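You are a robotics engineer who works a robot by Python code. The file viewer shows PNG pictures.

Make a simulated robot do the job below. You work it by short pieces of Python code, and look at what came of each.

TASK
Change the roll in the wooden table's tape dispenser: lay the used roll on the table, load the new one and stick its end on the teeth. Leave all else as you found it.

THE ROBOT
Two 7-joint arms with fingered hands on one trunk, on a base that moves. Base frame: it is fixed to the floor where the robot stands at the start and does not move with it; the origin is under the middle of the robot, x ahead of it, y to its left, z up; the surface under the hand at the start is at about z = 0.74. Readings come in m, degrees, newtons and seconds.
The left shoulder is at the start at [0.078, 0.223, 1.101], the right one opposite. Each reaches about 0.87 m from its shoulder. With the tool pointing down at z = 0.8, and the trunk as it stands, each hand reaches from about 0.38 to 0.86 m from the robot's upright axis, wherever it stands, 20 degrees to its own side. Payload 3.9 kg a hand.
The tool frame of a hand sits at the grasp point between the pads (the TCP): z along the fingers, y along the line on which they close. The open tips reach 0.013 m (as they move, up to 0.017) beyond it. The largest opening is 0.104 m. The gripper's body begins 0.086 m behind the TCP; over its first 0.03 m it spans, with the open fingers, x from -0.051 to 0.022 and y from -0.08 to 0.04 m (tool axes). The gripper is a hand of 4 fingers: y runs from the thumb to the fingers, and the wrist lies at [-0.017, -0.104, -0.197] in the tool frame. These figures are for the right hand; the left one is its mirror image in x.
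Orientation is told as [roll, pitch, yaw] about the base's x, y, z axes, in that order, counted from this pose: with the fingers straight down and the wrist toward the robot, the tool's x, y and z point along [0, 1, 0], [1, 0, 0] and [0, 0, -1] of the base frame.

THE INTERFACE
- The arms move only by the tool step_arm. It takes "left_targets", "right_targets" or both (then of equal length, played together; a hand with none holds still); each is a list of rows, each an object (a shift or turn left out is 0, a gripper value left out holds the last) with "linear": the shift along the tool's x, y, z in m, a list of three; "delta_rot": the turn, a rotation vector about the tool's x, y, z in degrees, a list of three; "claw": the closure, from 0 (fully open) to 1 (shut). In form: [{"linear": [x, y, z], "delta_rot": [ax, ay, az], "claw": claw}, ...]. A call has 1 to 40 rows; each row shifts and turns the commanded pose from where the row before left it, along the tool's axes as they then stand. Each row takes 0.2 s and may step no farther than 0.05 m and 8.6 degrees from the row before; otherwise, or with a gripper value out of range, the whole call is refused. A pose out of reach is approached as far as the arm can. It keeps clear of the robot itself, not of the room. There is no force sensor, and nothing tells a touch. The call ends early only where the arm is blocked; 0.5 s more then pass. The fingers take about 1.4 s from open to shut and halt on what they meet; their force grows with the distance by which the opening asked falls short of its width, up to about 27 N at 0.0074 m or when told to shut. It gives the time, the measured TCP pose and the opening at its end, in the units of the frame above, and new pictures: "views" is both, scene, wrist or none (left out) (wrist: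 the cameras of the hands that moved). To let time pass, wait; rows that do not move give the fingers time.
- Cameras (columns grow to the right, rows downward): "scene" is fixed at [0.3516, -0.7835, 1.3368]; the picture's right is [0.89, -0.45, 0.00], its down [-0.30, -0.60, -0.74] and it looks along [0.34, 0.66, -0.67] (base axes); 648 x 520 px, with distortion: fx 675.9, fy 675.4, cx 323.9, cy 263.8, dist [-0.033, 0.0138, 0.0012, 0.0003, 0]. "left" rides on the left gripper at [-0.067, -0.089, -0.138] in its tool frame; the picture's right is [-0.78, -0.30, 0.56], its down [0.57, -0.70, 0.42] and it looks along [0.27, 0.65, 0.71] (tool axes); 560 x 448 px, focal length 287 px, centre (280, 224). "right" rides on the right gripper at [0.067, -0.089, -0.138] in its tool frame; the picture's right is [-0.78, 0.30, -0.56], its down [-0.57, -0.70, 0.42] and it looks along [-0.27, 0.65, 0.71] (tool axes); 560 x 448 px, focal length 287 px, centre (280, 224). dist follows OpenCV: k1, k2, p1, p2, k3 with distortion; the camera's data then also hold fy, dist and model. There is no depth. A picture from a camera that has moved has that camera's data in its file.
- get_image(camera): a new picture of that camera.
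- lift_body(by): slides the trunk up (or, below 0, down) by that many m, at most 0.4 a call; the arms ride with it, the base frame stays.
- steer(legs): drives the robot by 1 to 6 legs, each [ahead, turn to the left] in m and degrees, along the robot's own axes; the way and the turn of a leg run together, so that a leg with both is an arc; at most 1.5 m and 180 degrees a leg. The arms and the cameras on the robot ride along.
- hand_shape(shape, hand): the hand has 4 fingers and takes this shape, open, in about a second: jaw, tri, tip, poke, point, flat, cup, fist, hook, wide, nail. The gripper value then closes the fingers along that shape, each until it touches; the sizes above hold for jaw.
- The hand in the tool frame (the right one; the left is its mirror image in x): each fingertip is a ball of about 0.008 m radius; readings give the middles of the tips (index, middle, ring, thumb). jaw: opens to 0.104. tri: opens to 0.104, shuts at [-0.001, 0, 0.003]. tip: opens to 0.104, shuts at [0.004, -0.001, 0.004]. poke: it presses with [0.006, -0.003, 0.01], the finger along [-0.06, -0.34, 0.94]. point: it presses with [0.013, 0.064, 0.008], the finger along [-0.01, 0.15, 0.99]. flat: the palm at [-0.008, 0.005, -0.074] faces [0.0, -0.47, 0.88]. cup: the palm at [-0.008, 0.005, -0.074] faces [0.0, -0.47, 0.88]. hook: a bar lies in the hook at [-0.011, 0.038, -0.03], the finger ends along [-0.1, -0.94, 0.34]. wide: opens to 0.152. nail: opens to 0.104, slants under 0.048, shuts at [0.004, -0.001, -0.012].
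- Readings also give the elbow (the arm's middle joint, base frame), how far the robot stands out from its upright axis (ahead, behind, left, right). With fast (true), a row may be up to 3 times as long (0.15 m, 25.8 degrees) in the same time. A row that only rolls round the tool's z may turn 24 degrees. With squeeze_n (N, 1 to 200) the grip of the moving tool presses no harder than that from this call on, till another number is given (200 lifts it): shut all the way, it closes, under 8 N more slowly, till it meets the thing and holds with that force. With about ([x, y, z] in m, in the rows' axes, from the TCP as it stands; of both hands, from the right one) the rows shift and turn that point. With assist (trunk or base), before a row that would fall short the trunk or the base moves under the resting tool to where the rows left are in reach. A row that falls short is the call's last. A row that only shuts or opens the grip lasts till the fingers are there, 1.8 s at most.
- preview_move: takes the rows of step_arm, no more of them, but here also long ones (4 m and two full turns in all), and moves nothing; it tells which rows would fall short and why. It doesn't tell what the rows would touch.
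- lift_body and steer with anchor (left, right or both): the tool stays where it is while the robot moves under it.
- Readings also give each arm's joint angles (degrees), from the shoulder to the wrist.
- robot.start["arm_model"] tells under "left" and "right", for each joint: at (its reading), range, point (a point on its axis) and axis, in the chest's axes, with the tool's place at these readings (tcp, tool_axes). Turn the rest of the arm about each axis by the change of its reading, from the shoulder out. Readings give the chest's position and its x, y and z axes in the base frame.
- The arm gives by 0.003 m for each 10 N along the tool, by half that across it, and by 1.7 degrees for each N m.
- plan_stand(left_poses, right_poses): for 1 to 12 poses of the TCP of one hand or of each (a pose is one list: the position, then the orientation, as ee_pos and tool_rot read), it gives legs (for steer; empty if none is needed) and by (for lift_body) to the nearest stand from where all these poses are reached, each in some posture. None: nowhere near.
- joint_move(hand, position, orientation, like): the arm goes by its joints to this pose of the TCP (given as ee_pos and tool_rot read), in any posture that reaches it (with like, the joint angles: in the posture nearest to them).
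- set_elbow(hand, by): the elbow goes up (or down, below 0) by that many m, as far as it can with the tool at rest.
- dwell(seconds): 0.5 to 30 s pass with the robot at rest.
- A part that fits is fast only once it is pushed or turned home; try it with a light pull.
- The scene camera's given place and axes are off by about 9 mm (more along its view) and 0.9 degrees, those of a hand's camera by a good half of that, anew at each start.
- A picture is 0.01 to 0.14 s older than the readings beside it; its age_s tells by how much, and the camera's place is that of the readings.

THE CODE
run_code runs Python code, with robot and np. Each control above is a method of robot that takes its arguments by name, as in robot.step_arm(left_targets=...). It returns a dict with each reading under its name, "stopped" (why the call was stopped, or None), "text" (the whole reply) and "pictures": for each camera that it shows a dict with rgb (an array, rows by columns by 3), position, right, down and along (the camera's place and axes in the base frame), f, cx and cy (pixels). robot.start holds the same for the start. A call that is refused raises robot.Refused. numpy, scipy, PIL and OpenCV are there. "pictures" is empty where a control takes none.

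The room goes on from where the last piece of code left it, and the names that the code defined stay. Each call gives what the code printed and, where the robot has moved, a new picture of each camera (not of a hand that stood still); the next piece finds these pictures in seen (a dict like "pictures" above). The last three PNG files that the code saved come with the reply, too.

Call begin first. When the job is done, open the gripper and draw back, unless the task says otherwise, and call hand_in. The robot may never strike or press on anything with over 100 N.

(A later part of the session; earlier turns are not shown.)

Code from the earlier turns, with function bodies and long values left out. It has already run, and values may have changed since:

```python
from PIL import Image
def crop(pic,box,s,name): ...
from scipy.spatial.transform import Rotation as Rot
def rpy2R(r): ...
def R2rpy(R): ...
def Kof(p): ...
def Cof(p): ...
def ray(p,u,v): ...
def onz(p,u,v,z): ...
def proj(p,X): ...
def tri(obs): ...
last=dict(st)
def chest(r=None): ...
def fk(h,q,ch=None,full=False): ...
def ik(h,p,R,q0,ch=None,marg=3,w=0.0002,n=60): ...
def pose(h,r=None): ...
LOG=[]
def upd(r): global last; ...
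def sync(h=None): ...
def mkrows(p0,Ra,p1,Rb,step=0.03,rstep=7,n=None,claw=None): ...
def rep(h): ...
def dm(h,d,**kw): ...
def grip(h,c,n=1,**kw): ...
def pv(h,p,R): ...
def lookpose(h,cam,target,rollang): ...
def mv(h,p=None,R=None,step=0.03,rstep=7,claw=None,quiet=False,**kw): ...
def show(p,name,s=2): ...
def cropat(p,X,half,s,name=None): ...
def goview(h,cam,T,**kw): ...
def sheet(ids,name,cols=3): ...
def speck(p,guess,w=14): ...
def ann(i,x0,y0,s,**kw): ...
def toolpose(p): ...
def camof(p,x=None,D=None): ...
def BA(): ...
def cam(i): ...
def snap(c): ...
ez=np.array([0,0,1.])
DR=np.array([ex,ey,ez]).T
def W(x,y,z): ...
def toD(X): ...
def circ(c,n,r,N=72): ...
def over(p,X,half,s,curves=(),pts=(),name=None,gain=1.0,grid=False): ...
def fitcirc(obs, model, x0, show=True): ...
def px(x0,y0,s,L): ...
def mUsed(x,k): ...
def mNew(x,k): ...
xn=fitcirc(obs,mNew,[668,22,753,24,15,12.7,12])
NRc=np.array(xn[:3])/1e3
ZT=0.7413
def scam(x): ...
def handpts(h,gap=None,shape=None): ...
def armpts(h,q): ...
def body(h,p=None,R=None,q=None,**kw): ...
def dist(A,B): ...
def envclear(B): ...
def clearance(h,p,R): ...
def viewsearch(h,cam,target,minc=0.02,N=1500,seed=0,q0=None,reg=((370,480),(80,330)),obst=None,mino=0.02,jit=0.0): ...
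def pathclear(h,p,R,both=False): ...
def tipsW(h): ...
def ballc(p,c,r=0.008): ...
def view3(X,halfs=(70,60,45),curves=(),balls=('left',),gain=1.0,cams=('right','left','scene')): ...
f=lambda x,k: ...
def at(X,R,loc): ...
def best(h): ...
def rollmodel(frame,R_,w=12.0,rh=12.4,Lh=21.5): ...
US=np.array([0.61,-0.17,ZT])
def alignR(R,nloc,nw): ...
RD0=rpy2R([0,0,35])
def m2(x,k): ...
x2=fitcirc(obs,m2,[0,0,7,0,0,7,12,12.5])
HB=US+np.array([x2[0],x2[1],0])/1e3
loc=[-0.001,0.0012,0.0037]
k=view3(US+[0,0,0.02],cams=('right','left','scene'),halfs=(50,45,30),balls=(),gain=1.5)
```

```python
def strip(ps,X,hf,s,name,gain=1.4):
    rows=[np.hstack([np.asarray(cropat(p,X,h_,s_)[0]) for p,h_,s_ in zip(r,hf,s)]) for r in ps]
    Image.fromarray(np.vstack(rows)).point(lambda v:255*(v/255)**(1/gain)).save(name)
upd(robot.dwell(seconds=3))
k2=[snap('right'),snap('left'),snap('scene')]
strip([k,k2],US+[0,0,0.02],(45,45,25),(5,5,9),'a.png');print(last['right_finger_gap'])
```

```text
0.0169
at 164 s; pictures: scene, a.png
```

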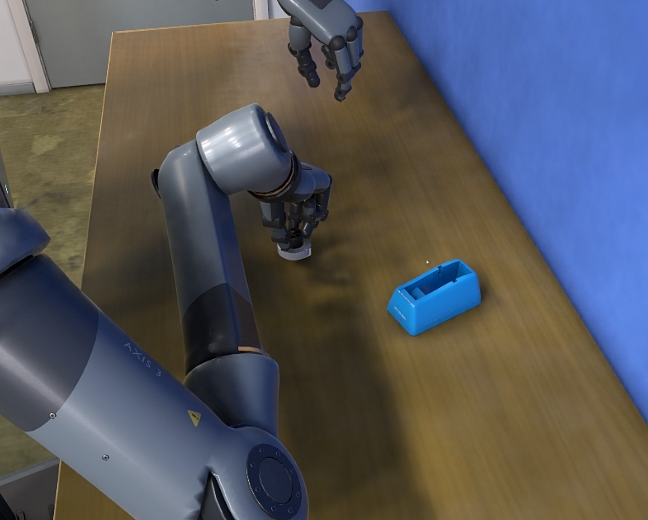

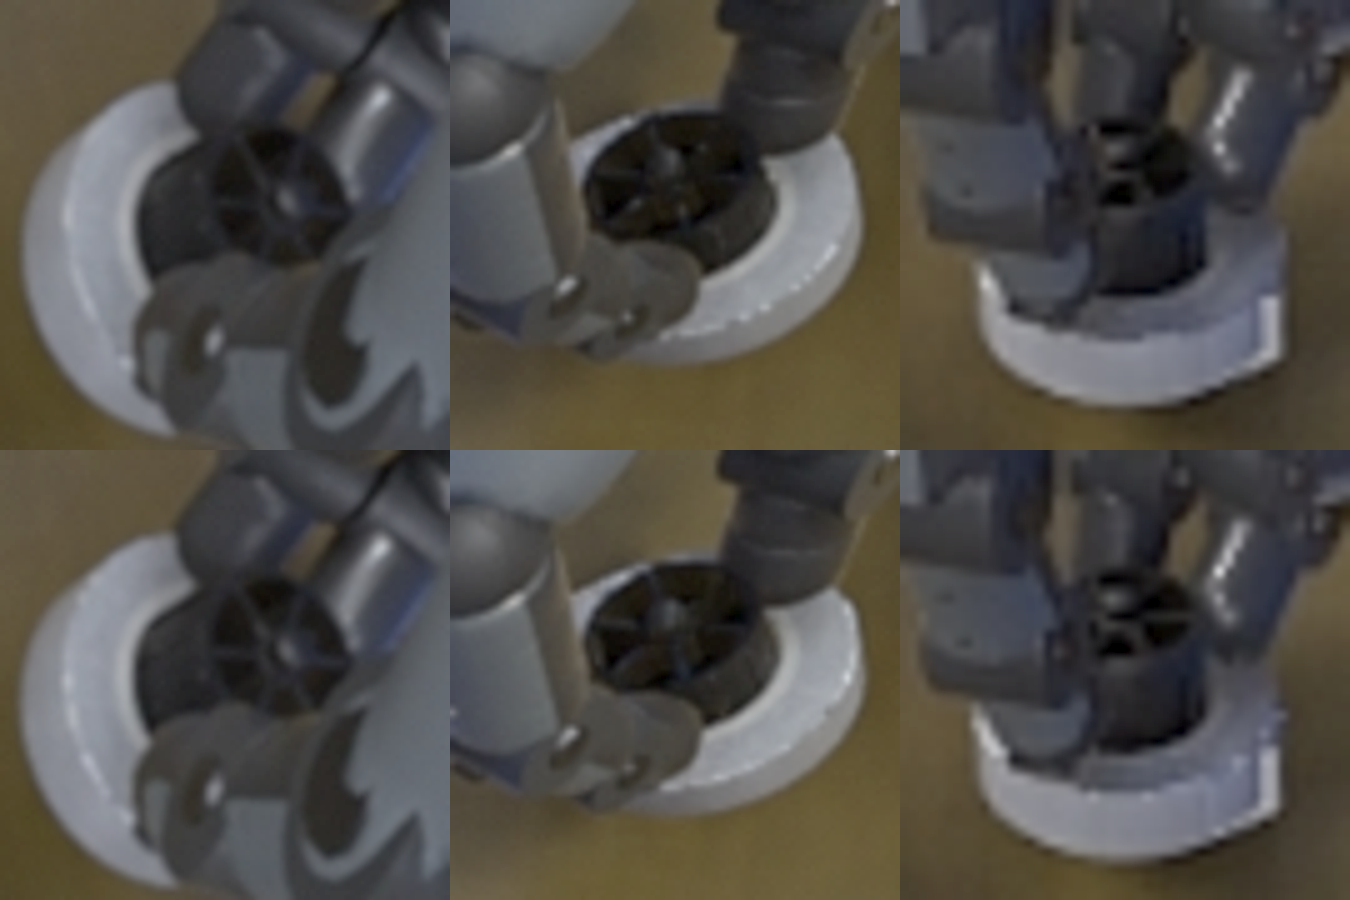

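```python
HC2=np.array([0.655,-0.17,0.835])
RH2=rpy2R([90,0,10]);ax=RH2[:,2]
for ang in(25,-25):
    RL3=Rot.from_rotvec(ax*np.radians(ang)).as_matrix()@rpy2R([-90,0,10])
    pL=at(HC2,RL3,[0.001,0,0.006]);q,e=ik('left',pL,RL3,last['left_joint angles']);print(ang,RL3[:,1],q,e,fk('left',q,full=True)[2][3:,2])
    if RL3[2,1]<0: RLk=RL3
RL3=RLk
pR=at(HC2,RH2,[-0.001,0,0.019]);qR,e=ik('right',pR,RH2,last['right_joint angles']);print(qR,e)
pL=at(HC2,RL3,[0.001,0,0.006]);qL,e=ik('left',pL,RL3,last['left_joint angles'])
print(dist(body('right',pR,RH2,qR),body('left',pL,RL3,qL,gap=0.04,shape='tri')),envclear(body('right',pR,RH2,qR)),envclear(body('left',pL,RL3,qL,gap=0.04,shape='tri')))
print(pathclear('left',pL+0.08*ax,RL3,True),pathclear('right',pR,RH2,True))
pv('left',pL+0.08*ax,RL3);pv('right',pR,RH2)
```

```text
25 [ 0.8925  0.1574 -0.4226] [ 59.9942  70.9189 -94.356  131.592  138.4168  34.3244  44.7799] 4.814584493528672e-07 [1.0805 1.0198 0.8648 0.8508]
-25 [0.8925 0.1574 0.4226] [ 42.119   61.1668 -91.5886 118.2681  86.5033  54.8573  33.3469] 5.131036529223492e-07 [0.9975 0.9257 0.7766 0.7906]
[ -0.2488  33.9978 -22.0258 113.8816 108.9096 -33.0815  14.8942] 3.125053220049962e-06
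0.004559809616794055 -0.008100169341228283 0.03905222391201424
(np.float64(0.0391), np.float64(0.0355)) (np.float64(-0.0081), np.float64(0.1125))
every row is in reach
left fingertips at the last pose, as now bent (base frame): [[0.665, -0.086, 0.835], [0.625, -0.041, 0.828], [0.613, -0.035, 0.812], [0.619, -0.092, 0.847]]
every row is in reach
right fingertips at the last pose, as now bent (base frame): [[0.673, -0.182, 0.843], [0.674, -0.182, 0.824], [0.664, -0.253, 0.805], [0.641, -0.189, 0.835]]
at 164 s; pictures: scene
```

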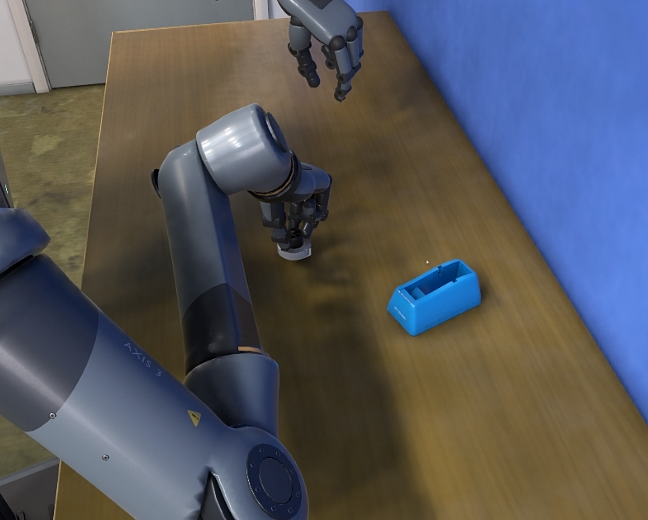

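```python
HC2=np.array([0.63,-0.13,0.85])
pR=at(HC2,RH2,[-0.001,0,0.019]);qR,e=ik('right',pR,RH2,last['right_joint angles']);print(qR,e)
pL=at(HC2,RL3,[0.001,0,0.006]);qL,e=ik('left',pL,RL3,last['left_joint angles']);print(qL,e)
c1=envclear(body('right',pR,RH2,qR));print(c1,envclear(body('left',pL,RL3,qL,gap=0.04,shape='tri')))
assert c1>0.015
upd(robot.hand_shape(shape='tri',hand='left'))
print(pathclear('left',pL+0.09*ax,RL3,True))
assert pathclear('left',pL+0.09*ax,RL3)>0.02
mv('left',pL+0.09*ax,RL3,claw=0.42)
dm('right',[0,0,0.01],step=0.005,quiet=True)
print(pathclear('right',pR,RH2,True))
mv('right',pR,RH2,step=0.015,rstep=6)
mv('left',pL+0.04*ax,RL3,step=0.015)
print(last['right_fingertips'])
k=view3(HC2,cams=('right','left','scene'),halfs=(50,45,30),balls=(),gain=1.5)
```

```text
[ -3.5442  29.1264 -25.7652 120.6819  92.8821 -30.5819  25.2682] 2.2061328988546936e-06
[ 60.9385  81.2473 -98.812  138.9149 130.0334  33.709   51.1879] 4.049002919427567e-07
0.023589979305357715 0.05405222391201425
(np.float64(0.0541), np.float64(0.0925))
left pos [ 0.6132 -0.0339  0.8507] rot [-90.1, 25.2, 10.0] gap 0.0598 err mm [-0.5  1.5 -0.2] deg [-0.1  0.2  0. ] q [-16.3, 80.6, -14.1, 131.1, 165.0, -5.6, 7.3] t 169.5
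(np.float64(0.0287), np.float64(0.0888))
right pos [ 0.6335 -0.1499  0.8509] rot [90.2, 0.4, 9.8] gap 0.0184 err mm [ 0.2 -1.2 -0.1] deg [ 0.1  0.4 -0.2] q [-1.1, 34.4, -28.7, 121.0, 97.2, -25.5, 24.8] t 173.9
left pos [ 0.6238 -0.0846  0.8522] rot [-90.0, 25.1, 9.9] gap 0.0598 err mm [1.4 0.  1.3] deg [-0.   0.1 -0.1] q [4.2, 81.8, -35.8, 136.0, 149.9, 8.2, 23.4] t 175.2
[[0.0081, 0.0154, 0.0032], [-0.0106, 0.0161, 0.0035], [-0.0302, -0.0036, -0.0631], [-0.0004, -0.0173, 0.0033]]
a.png id 89 box (222, 240, 322, 340) scale 9
b.png id 90 box (266, 252, 356, 342) scale 10
c.png id 91 box (263, 134, 323, 194) scale 16
at 175 s; pictures: scene, right, left, a.png, b.png, c.png
```

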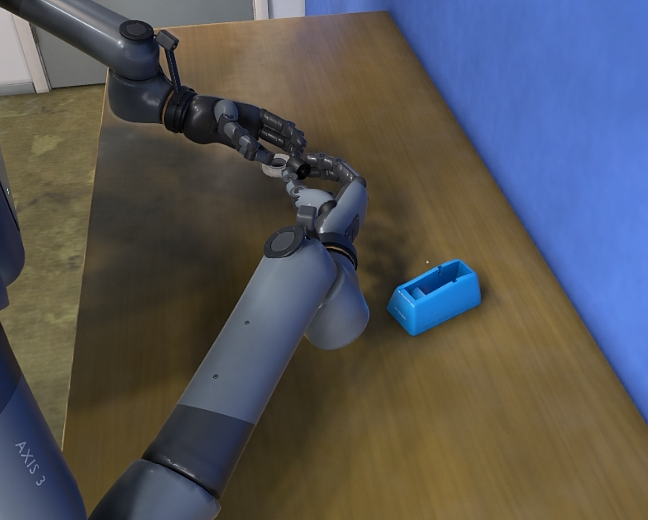

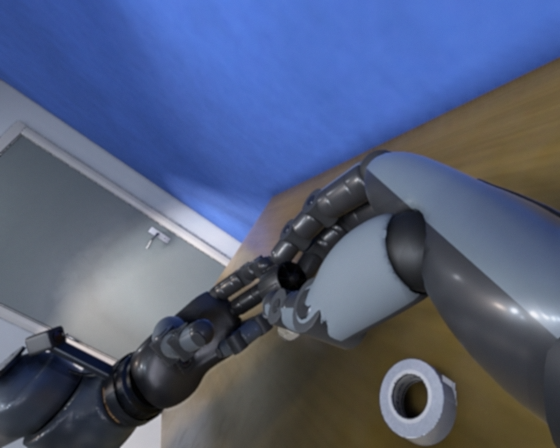

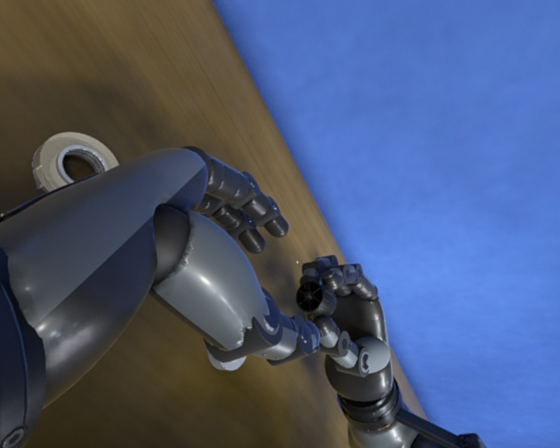

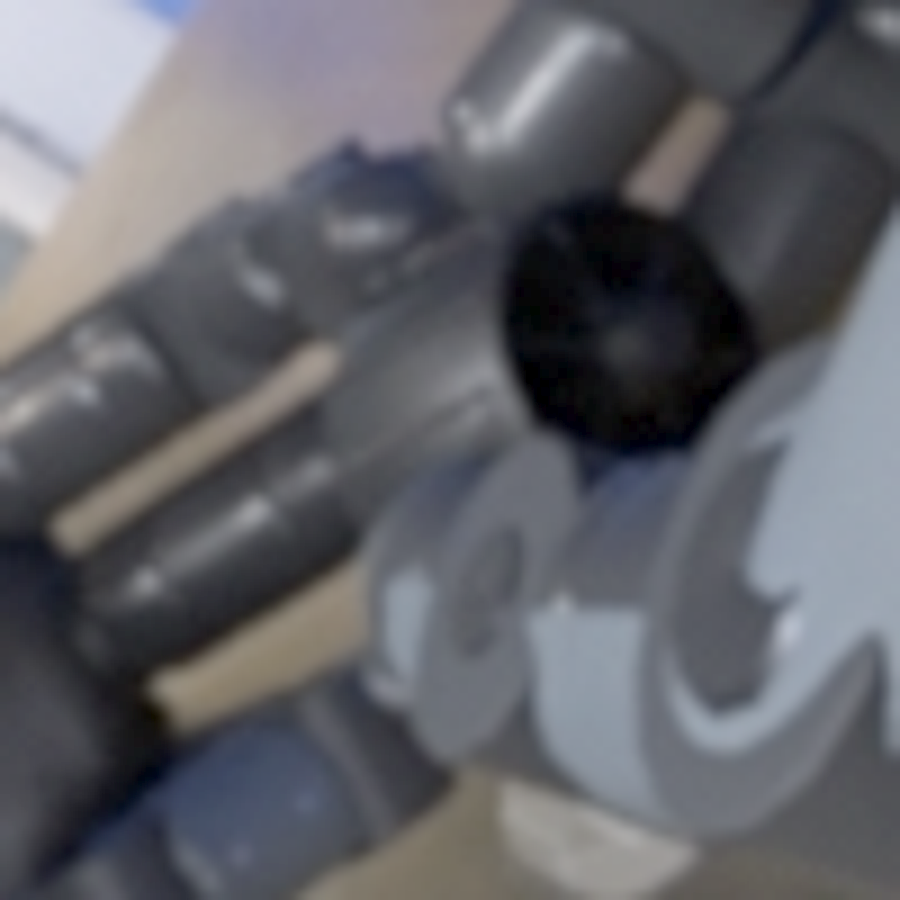

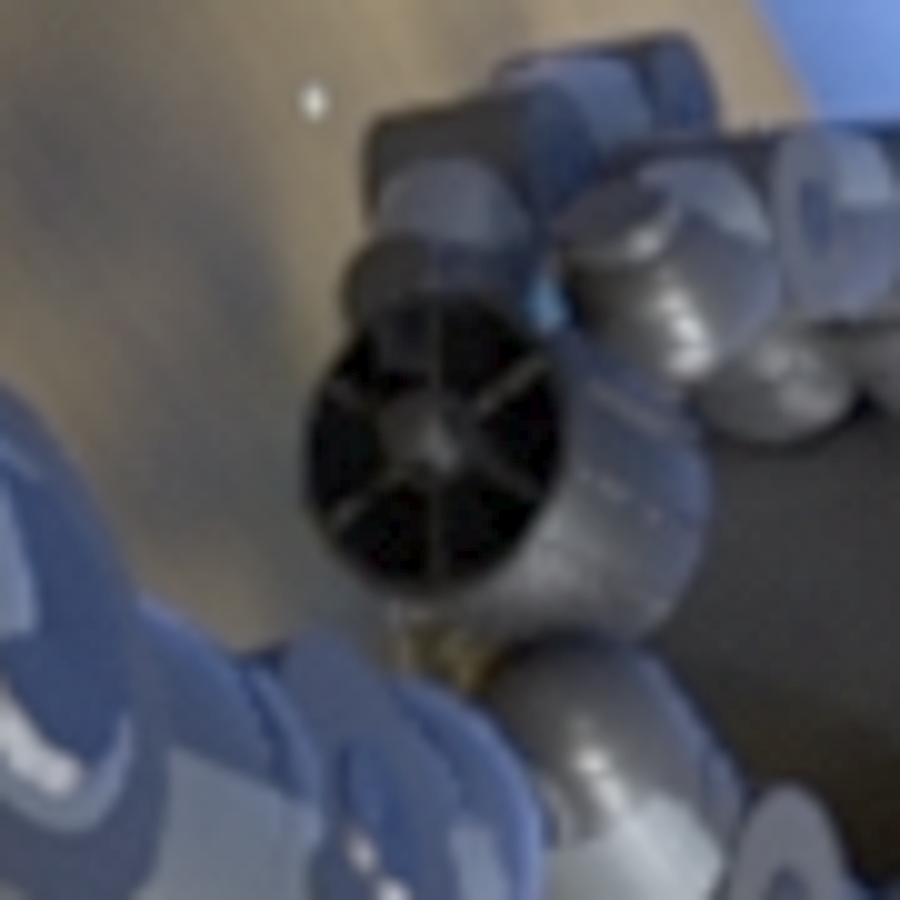

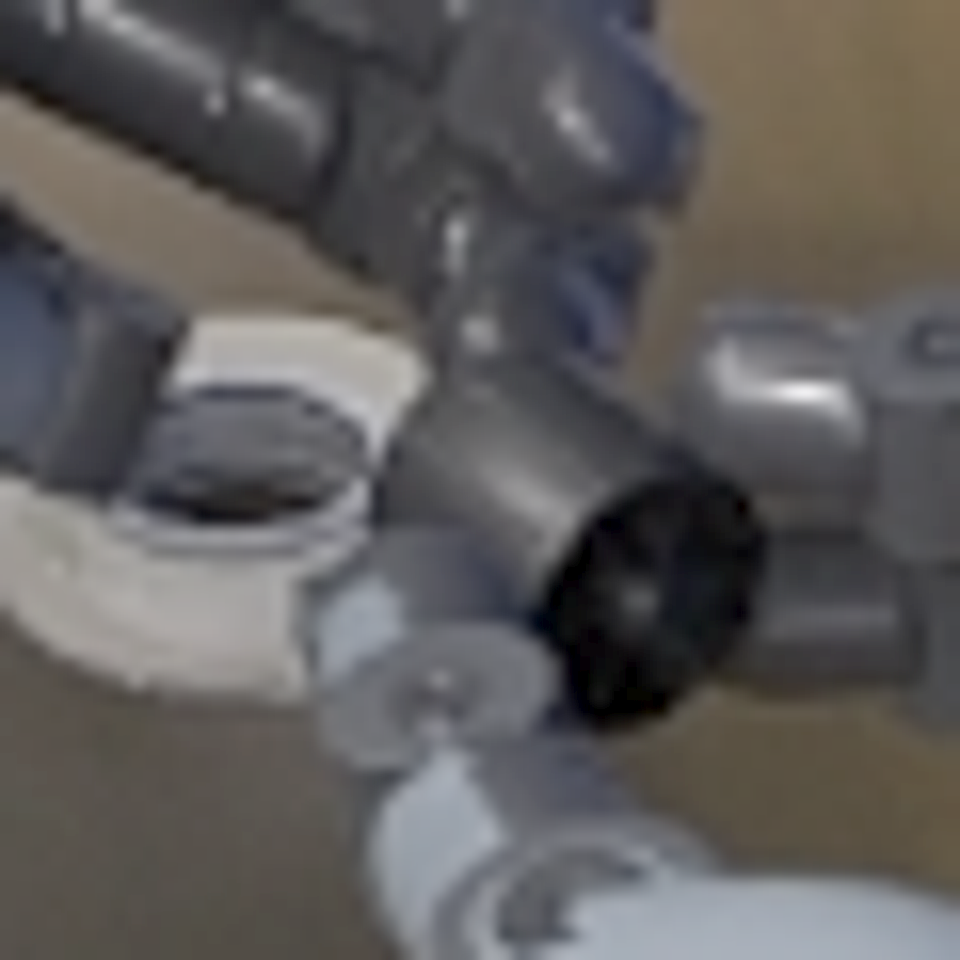

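```python
print('used roll top centre',onz(cam(89),408,397,ZT+0.012),'was at',HB)
over(cam(89),HB+[0,0,0.006],60,8,[circ(HB+[0,0,0.012],ez,0.022),circ(HB,ez,0.022)],name='a.png',gain=1.3)
def hubmodel(frame,re=11.4,Lh=21.5):
    p0,Rf=frame
    def m(x,k):
        c=p0+Rf@np.array(x[:3])/1e3;n=Rf@np.array([np.tan(np.radians(x[3])),np.tan(np.radians(x[4])),1]);n/=np.linalg.norm(n)
        s={'p':1,'m':-1}[k[-1]]
        if k[0]=='e': return circ(c+n*(s*Lh/2)/1e3,n,re/1e3,60)
        if k[0]=='a': return circ(c+n*(s*15)/1e3,n,2/1e3,16)
    return m
mh=hubmodel(LOG[89]['tp'])
obs=[(cam(89),'em',px(222,240,9,[(497,310),(530,215),(600,193),(700,240),(758,345),(540,420),(640,458)])),
(cam(90),'ep',px(266,252,10,[(302,470),(330,365),(440,290),(540,335),(568,430),(520,555),(420,600),(335,560)])),
(cam(91),'em',px(263,134,16,[(535,615),(590,510),(690,458),(765,540),(720,660),(620,725)]))]
xh=fitcirc(obs,mh,[-1,0,9,0,0])
cur=[mh(xh,k) for k in('ep','em','ap','am')]
Xh=cur[0].mean(0)/2+cur[1].mean(0)/2
over(cam(89),Xh,35,13,cur,name='b.png',gain=1.7);over(cam(90),Xh,35,13,cur,name='c.png',gain=1.7)
```

```text
used roll top centre [ 0.6076 -0.1646  0.7533] was at [ 0.6089 -0.1709  0.7413]
a.png id 89 box (364, 341, 484, 461) scale 8
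fit [-1.5877  1.8206  9.1608 -1.7477 -6.0213] rms px 0.91 sd [0.1772 0.1975 0.321  0.9644 0.9903]
b.png id 89 box (248, 249, 318, 319) scale 13
c.png id 90 box (281, 263, 351, 333) scale 13
at 175 s; pictures: a.png, b.png, c.png
```

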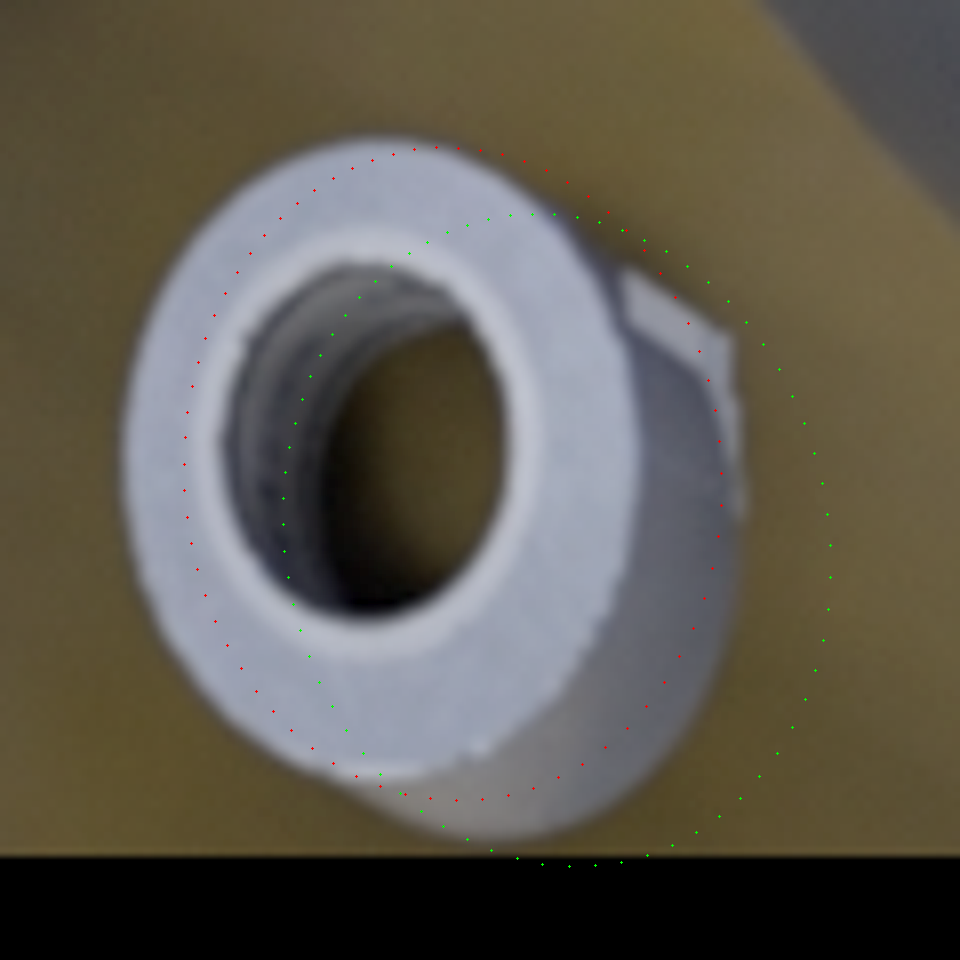

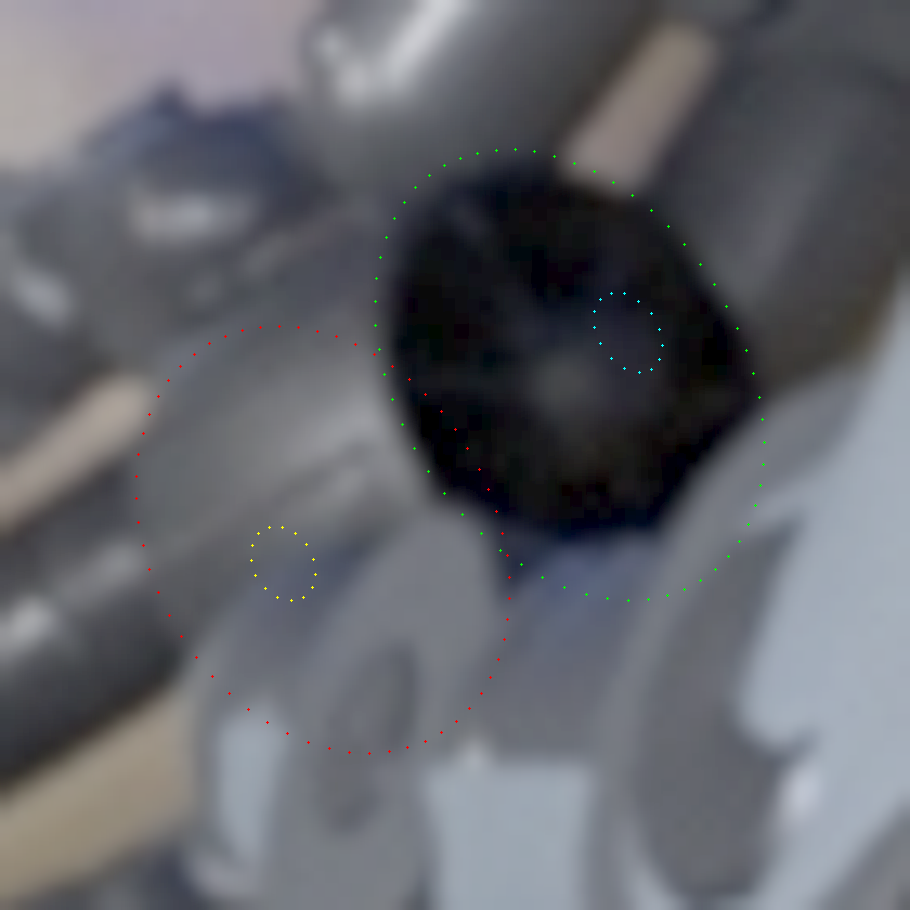

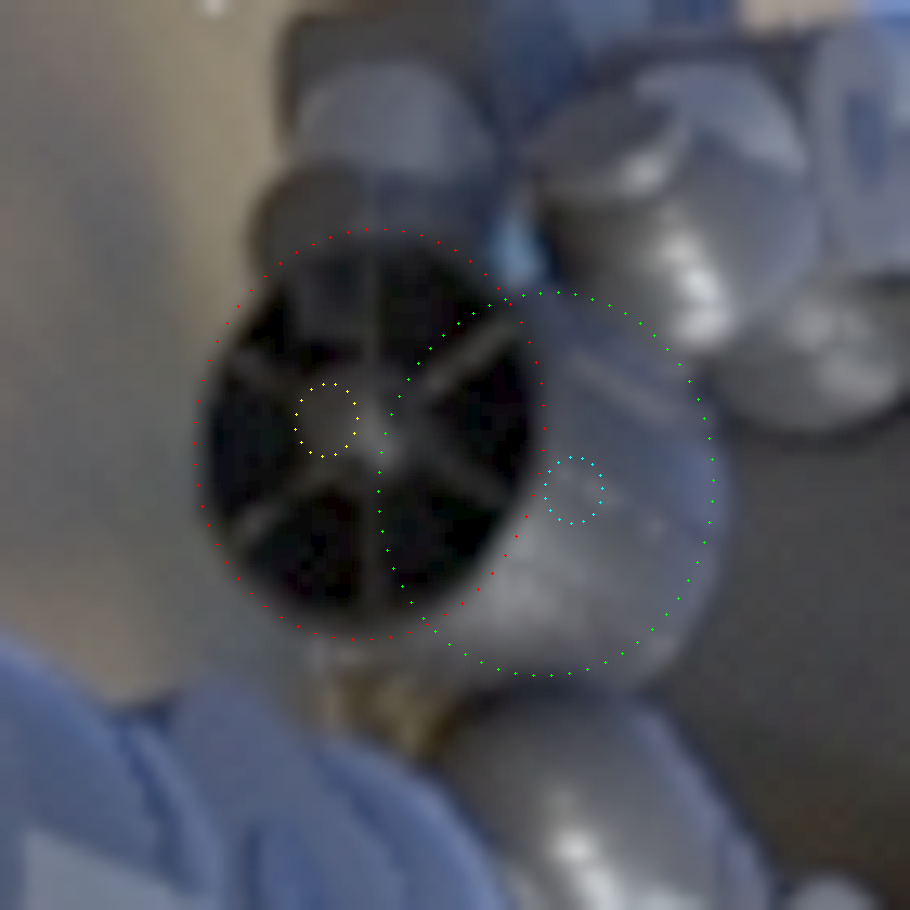

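```python
UR=np.array([0.6076,-0.1646,ZT])
def envclear(B,rolls=True):
    Wc,r=B;d=Wc[:,2]-r-ZT
    l=(Wc-W(-18,0,30))@DR;q=np.maximum(np.abs(l)-[0.057,0.027,0.031],0)
    d2=np.linalg.norm(q,axis=1)-r
    wall=0.965-(Wc[:,:2]@[0.957,-0.29])-r
    m=min(d.min(),d2.min(),wall.min())
    for c in ROLLS:
        q=np.c_[np.maximum(np.linalg.norm(Wc[:,:2]-c[:2],axis=1)-0.026,0),np.maximum(Wc[:,2]-ZT-0.013,0)]
        m=min(m,(np.linalg.norm(q,axis=1)-r).min())
    return m
ROLLS=[UR,NRc]
dm('left',0.10*ax+[0,0,0.03],quiet=True)
nH=np.array([np.tan(np.radians(xh[3])),np.tan(np.radians(xh[4])),1]);cH=xh[:3]/1e3
RI=alignR(rpy2R([0,0,31]),nH,[0,0,-1]);pI=at([NRc[0],NRc[1],ZT+0.015],RI,cH)
qR,e=ik('right',pI,RI,last['right_joint angles']);print(qR,e)
ob=body('right',pI,RI,qR)
for c in([0.66,0.13,0.82],[0.72,0.13,0.82],[0.60,0.11,0.82]):
    v=viewsearch('left',NRc*0+c,NRc+[0,0,0.005],obst=ob,jit=0.012,mino=0.025,reg=((370,470),(90,300)))
    if v: print(pathclear('left',*v,True))
```

```text
[ 44.6977  10.2321 -70.7277  96.1605   9.8804 -69.9444  59.5609] 5.12298552126759e-06
none 0
view [0.5816 0.0347 0.8353] [ 127.   52. -167.] [  23.   63.  -33.   86.  143. -107.  106.] [414. 107.] clear 0.027 cam [0.7248 0.1391 0.8222]
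(np.float64(0.0272), np.float64(0.1416))
view [0.7724 0.0773 0.797 ] [ 38. -24. -64.] [ -1.  60. -20. 117.  54. -16. -37.] [469.  97.] clear 0.03 cam [0.6009 0.1152 0.8237]
(np.float64(0.0297), np.float64(0.1416))
at 177 s; pictures: scene, left
```

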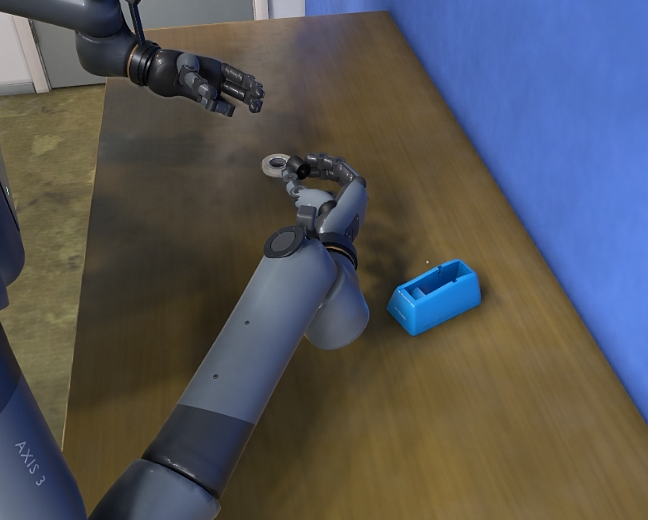

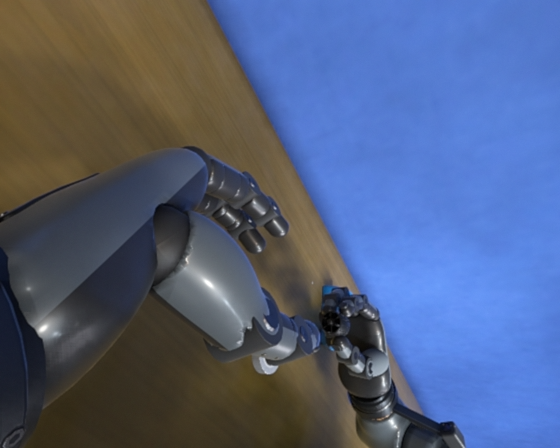

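```python
LV=v
mv('left',*LV)
pH=pI+[0,0,0.018]
print(pathclear('right',pH+[0,0,0.03],RI,True))
assert pathclear('right',pH+[0,0,0.03],RI)>0.015
mv('right',pH+[0,0,0.03],RI,step=0.02);mv('right',pH,RI,step=0.01)
print(last['right_fingertips'])
mh=hubmodel(best('right'))
k=view3(NRc+[0,0,0.012],cams=('right','left','scene'),halfs=(50,80,30),balls=(),gain=1.6,curves=[mh(xh,'ep'),mh(xh,'em'),mh(xh,'ap'),mNew(xn,'i')])
```

```text
left pos [0.7716 0.0767 0.7978] rot [37.6, -23.5, -64.2] gap 0.0598 err mm [-0.8 -0.6  0.8] deg [ 0.3  0.2 -0.2] q [53.9, 88.6, -82.9, 118.4, 126.3, 15.3, -78.5] t 181.3
(np.float64(0.0317), np.float64(0.0165))
right pos [0.664  0.0163 0.8131] rot [2.0, -5.8, 30.5] gap 0.0161 err mm [ 0.6  0.3 -0.2] deg [ 0.1  0.3 -0.4] q [47.3, 9.9, -67.0, 100.6, 13.3, -76.3, 58.0] t 184.4
right pos [0.6631 0.0161 0.7827] rot [2.0, -5.9, 30.5] gap 0.0161 err mm [-0.3  0.1 -0.6] deg [ 0.2  0.2 -0.4] q [45.2, 10.0, -69.0, 97.9, 10.9, -72.5, 58.7] t 185.3
[[0.0081, 0.0162, 0.0042], [-0.0106, 0.0161, 0.0035], [-0.0302, -0.0036, -0.0631], [-0.0004, -0.0173, 0.0033]]
a.png id 92 box (225, 239, 325, 339) scale 9
b.png id 93 box (373, 11, 533, 171) scale 6
c.png id 94 box (247, 126, 307, 186) scale 16
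at 185 s; pictures: scene, right, left, a.png, b.png, c.png
```

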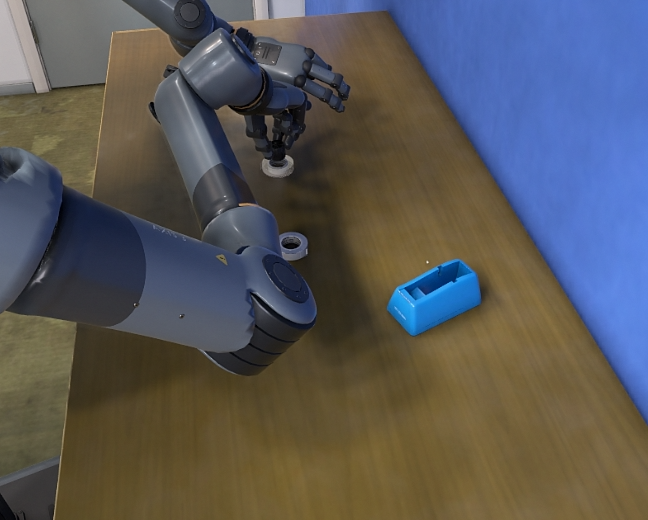

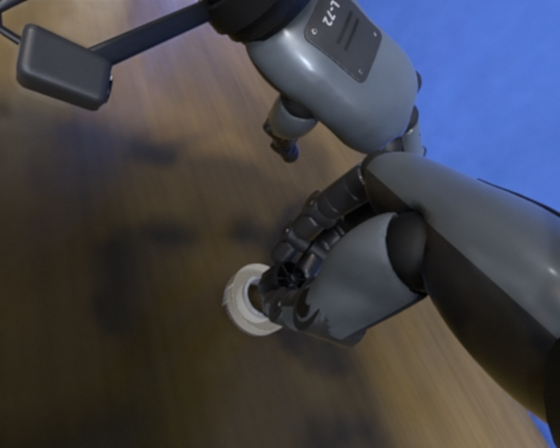

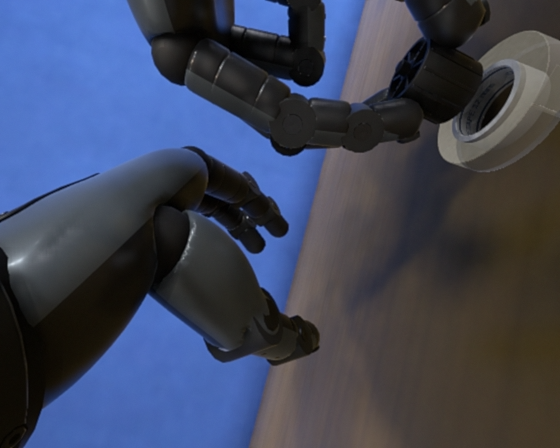

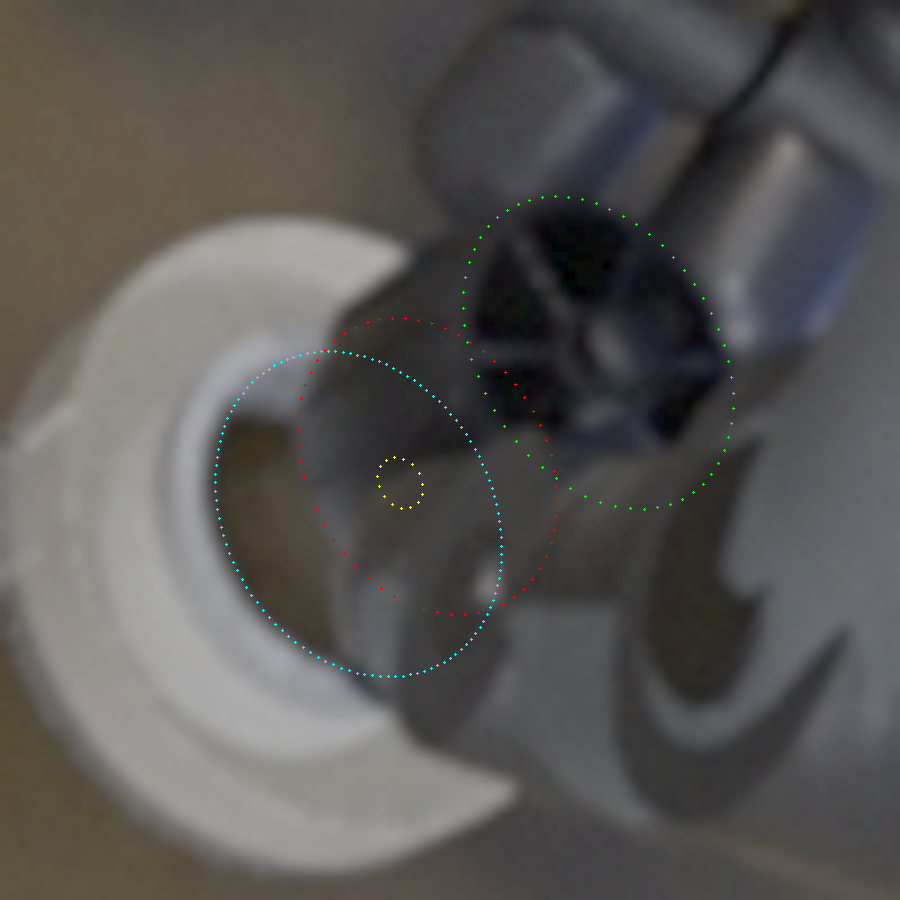

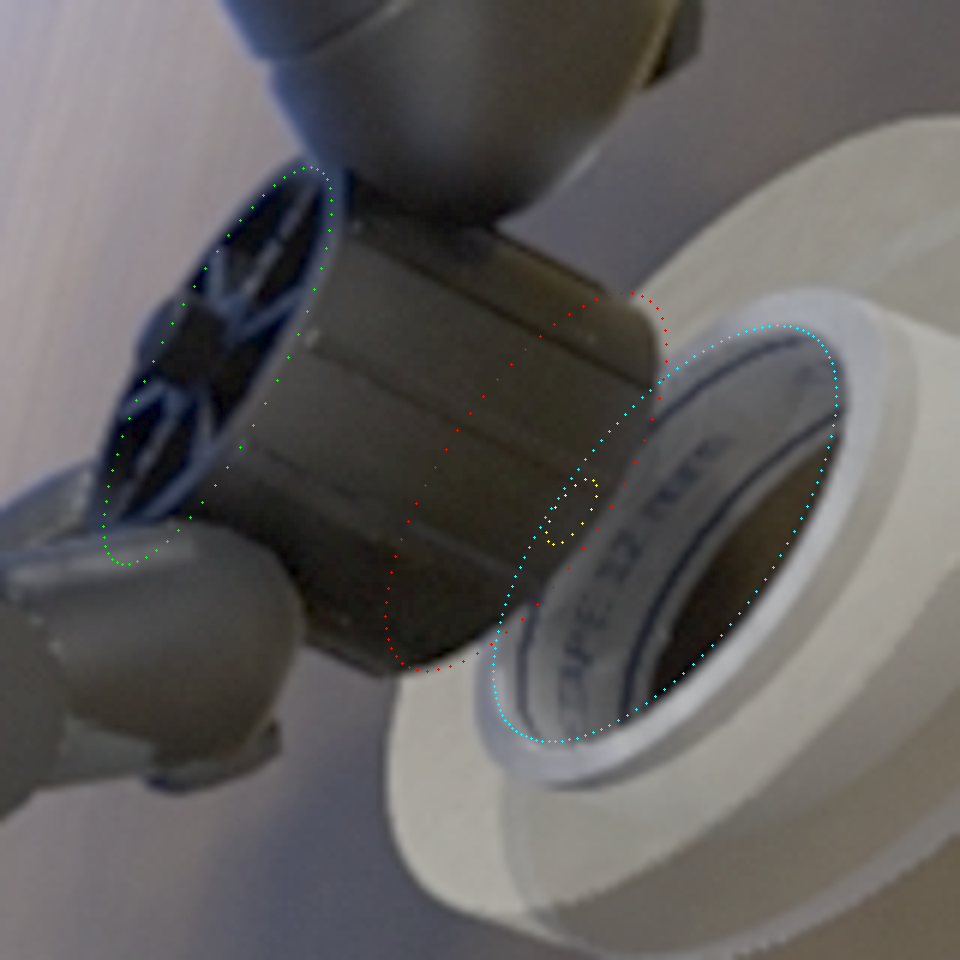

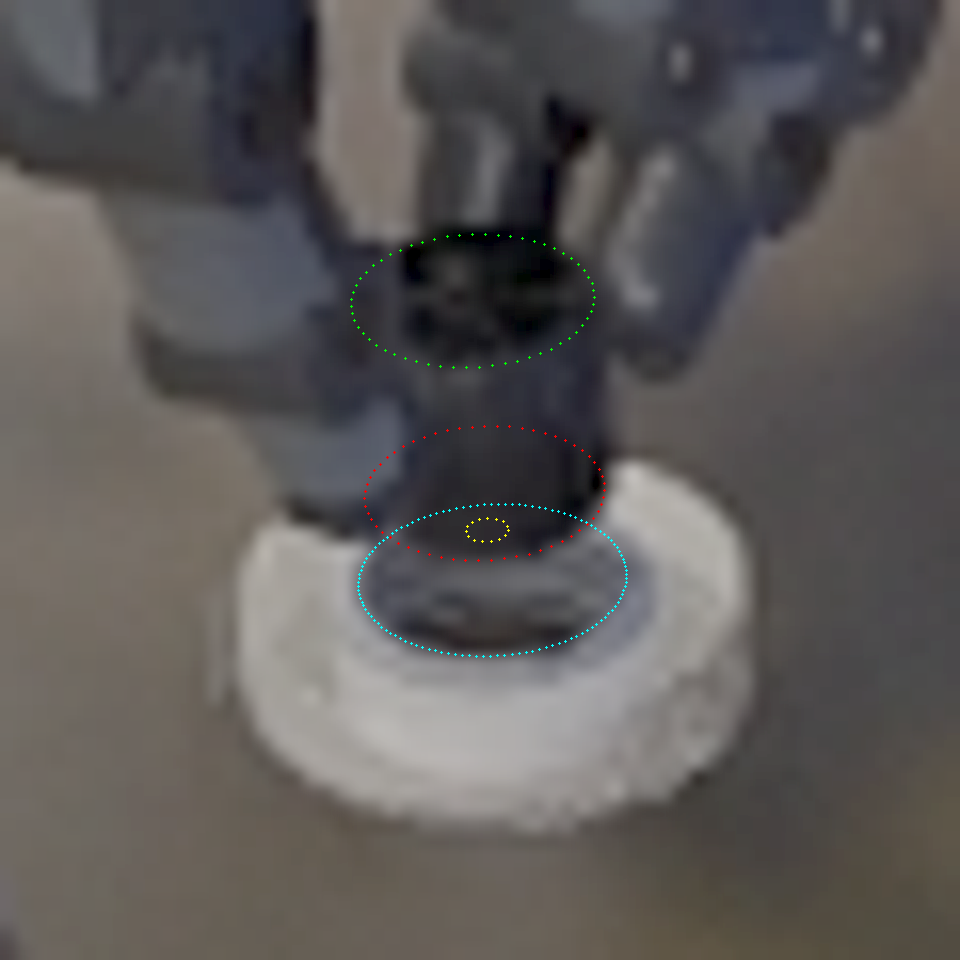

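```python
mv('right',pI+[0.0003,0.0002,0.007],RI,step=0.002)
k1=[snap(c) for c in('right','left','scene')]
mv('right',pI+[0.0003,0.0002,0.0005],RI,step=0.0015)
print(last['right_fingertips'])
k2=[snap(c) for c in('right','left','scene')]
strip([k1,k2],NRc+[0,0,0.004],(50,75,25),(6,4,12),'a.png',1.6)
```

```text
right pos [0.6632 0.0154 0.773 ] rot [2.1, -5.9, 30.5] gap 0.0161 err mm [-0.5 -0.8  0.7] deg [ 0.2  0.3 -0.4] q [44.5, 9.8, -69.7, 96.5, 10.1, -70.9, 59.0] t 186.8
right pos [0.6642 0.0167 0.7697] rot [2.1, -6.1, 30.5] gap 0.0162 err mm [0.5 0.5 3.9] deg [ 0.3  0.1 -0.4] q [44.8, 10.1, -70.5, 96.2, 9.9, -70.1, 60.0] t 188.2
[[0.0081, 0.0162, 0.0042], [-0.0106, 0.0161, 0.0035], [-0.0302, -0.0036, -0.0631], [-0.0004, -0.0173, 0.0033]]
at 188 s; pictures: scene, right, a.png
```

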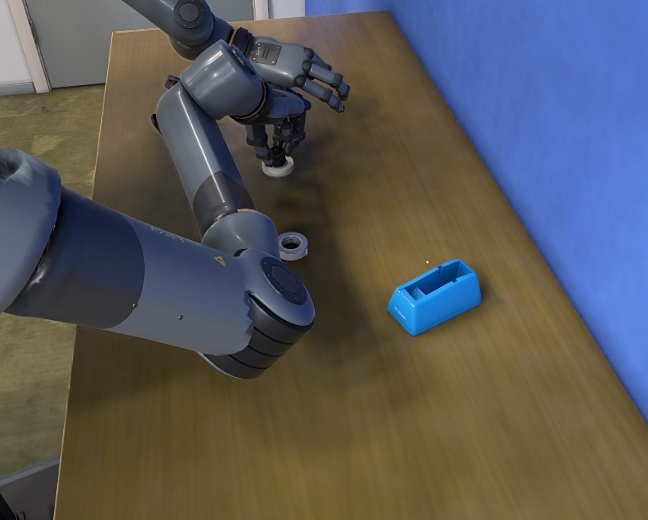

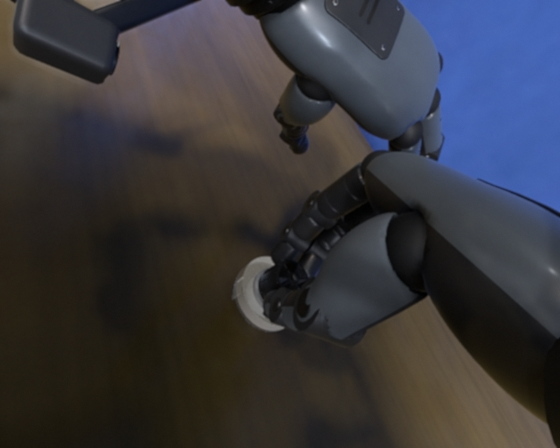

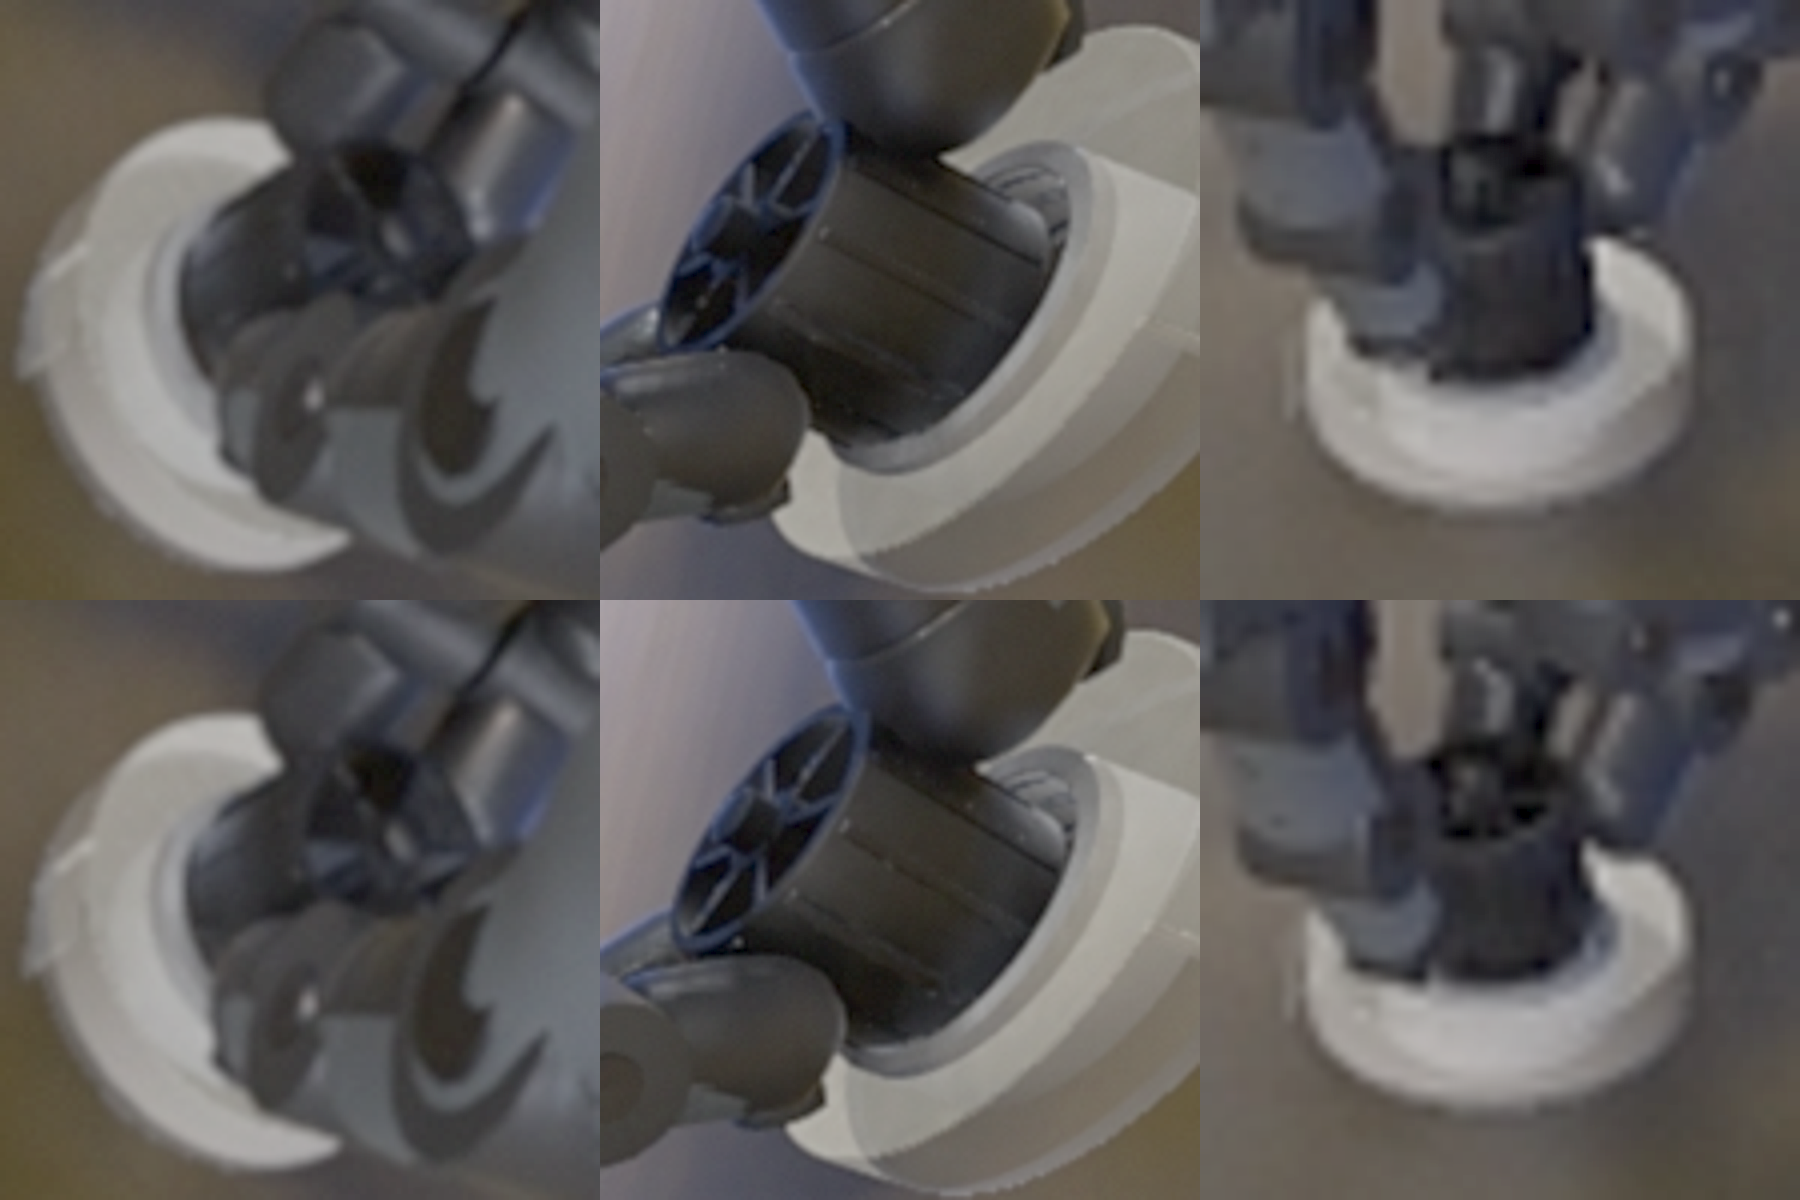

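```python
kk=k2
mv('right',pI+[0.0003,0.0002,0.0045],RI,step=0.002)
mh=hubmodel(best('right'))
k=view3(NRc+[0,0,0.004],cams=('right','left','scene'),halfs=(40,55,25),balls=(),gain=1.9,curves=[mh(xh,'ep'),mh(xh,'em'),mh(xh,'ap'),mNew(xn,'i')])
```

```text
right pos [0.6643 0.0165 0.77  ] rot [2.1, -6.0, 30.5] gap 0.0162 err mm [0.6 0.3 0.2] deg [ 0.3  0.2 -0.4] q [44.9, 10.1, -70.4, 96.4, 10.2, -70.4, 59.8] t 188.7
a.png id 101 box (240, 247, 320, 327) scale 12
b.png id 102 box (414, 44, 524, 154) scale 8
c.png id 103 box (253, 135, 303, 185) scale 19
at 189 s; pictures: scene, a.png, b.png, c.png
```

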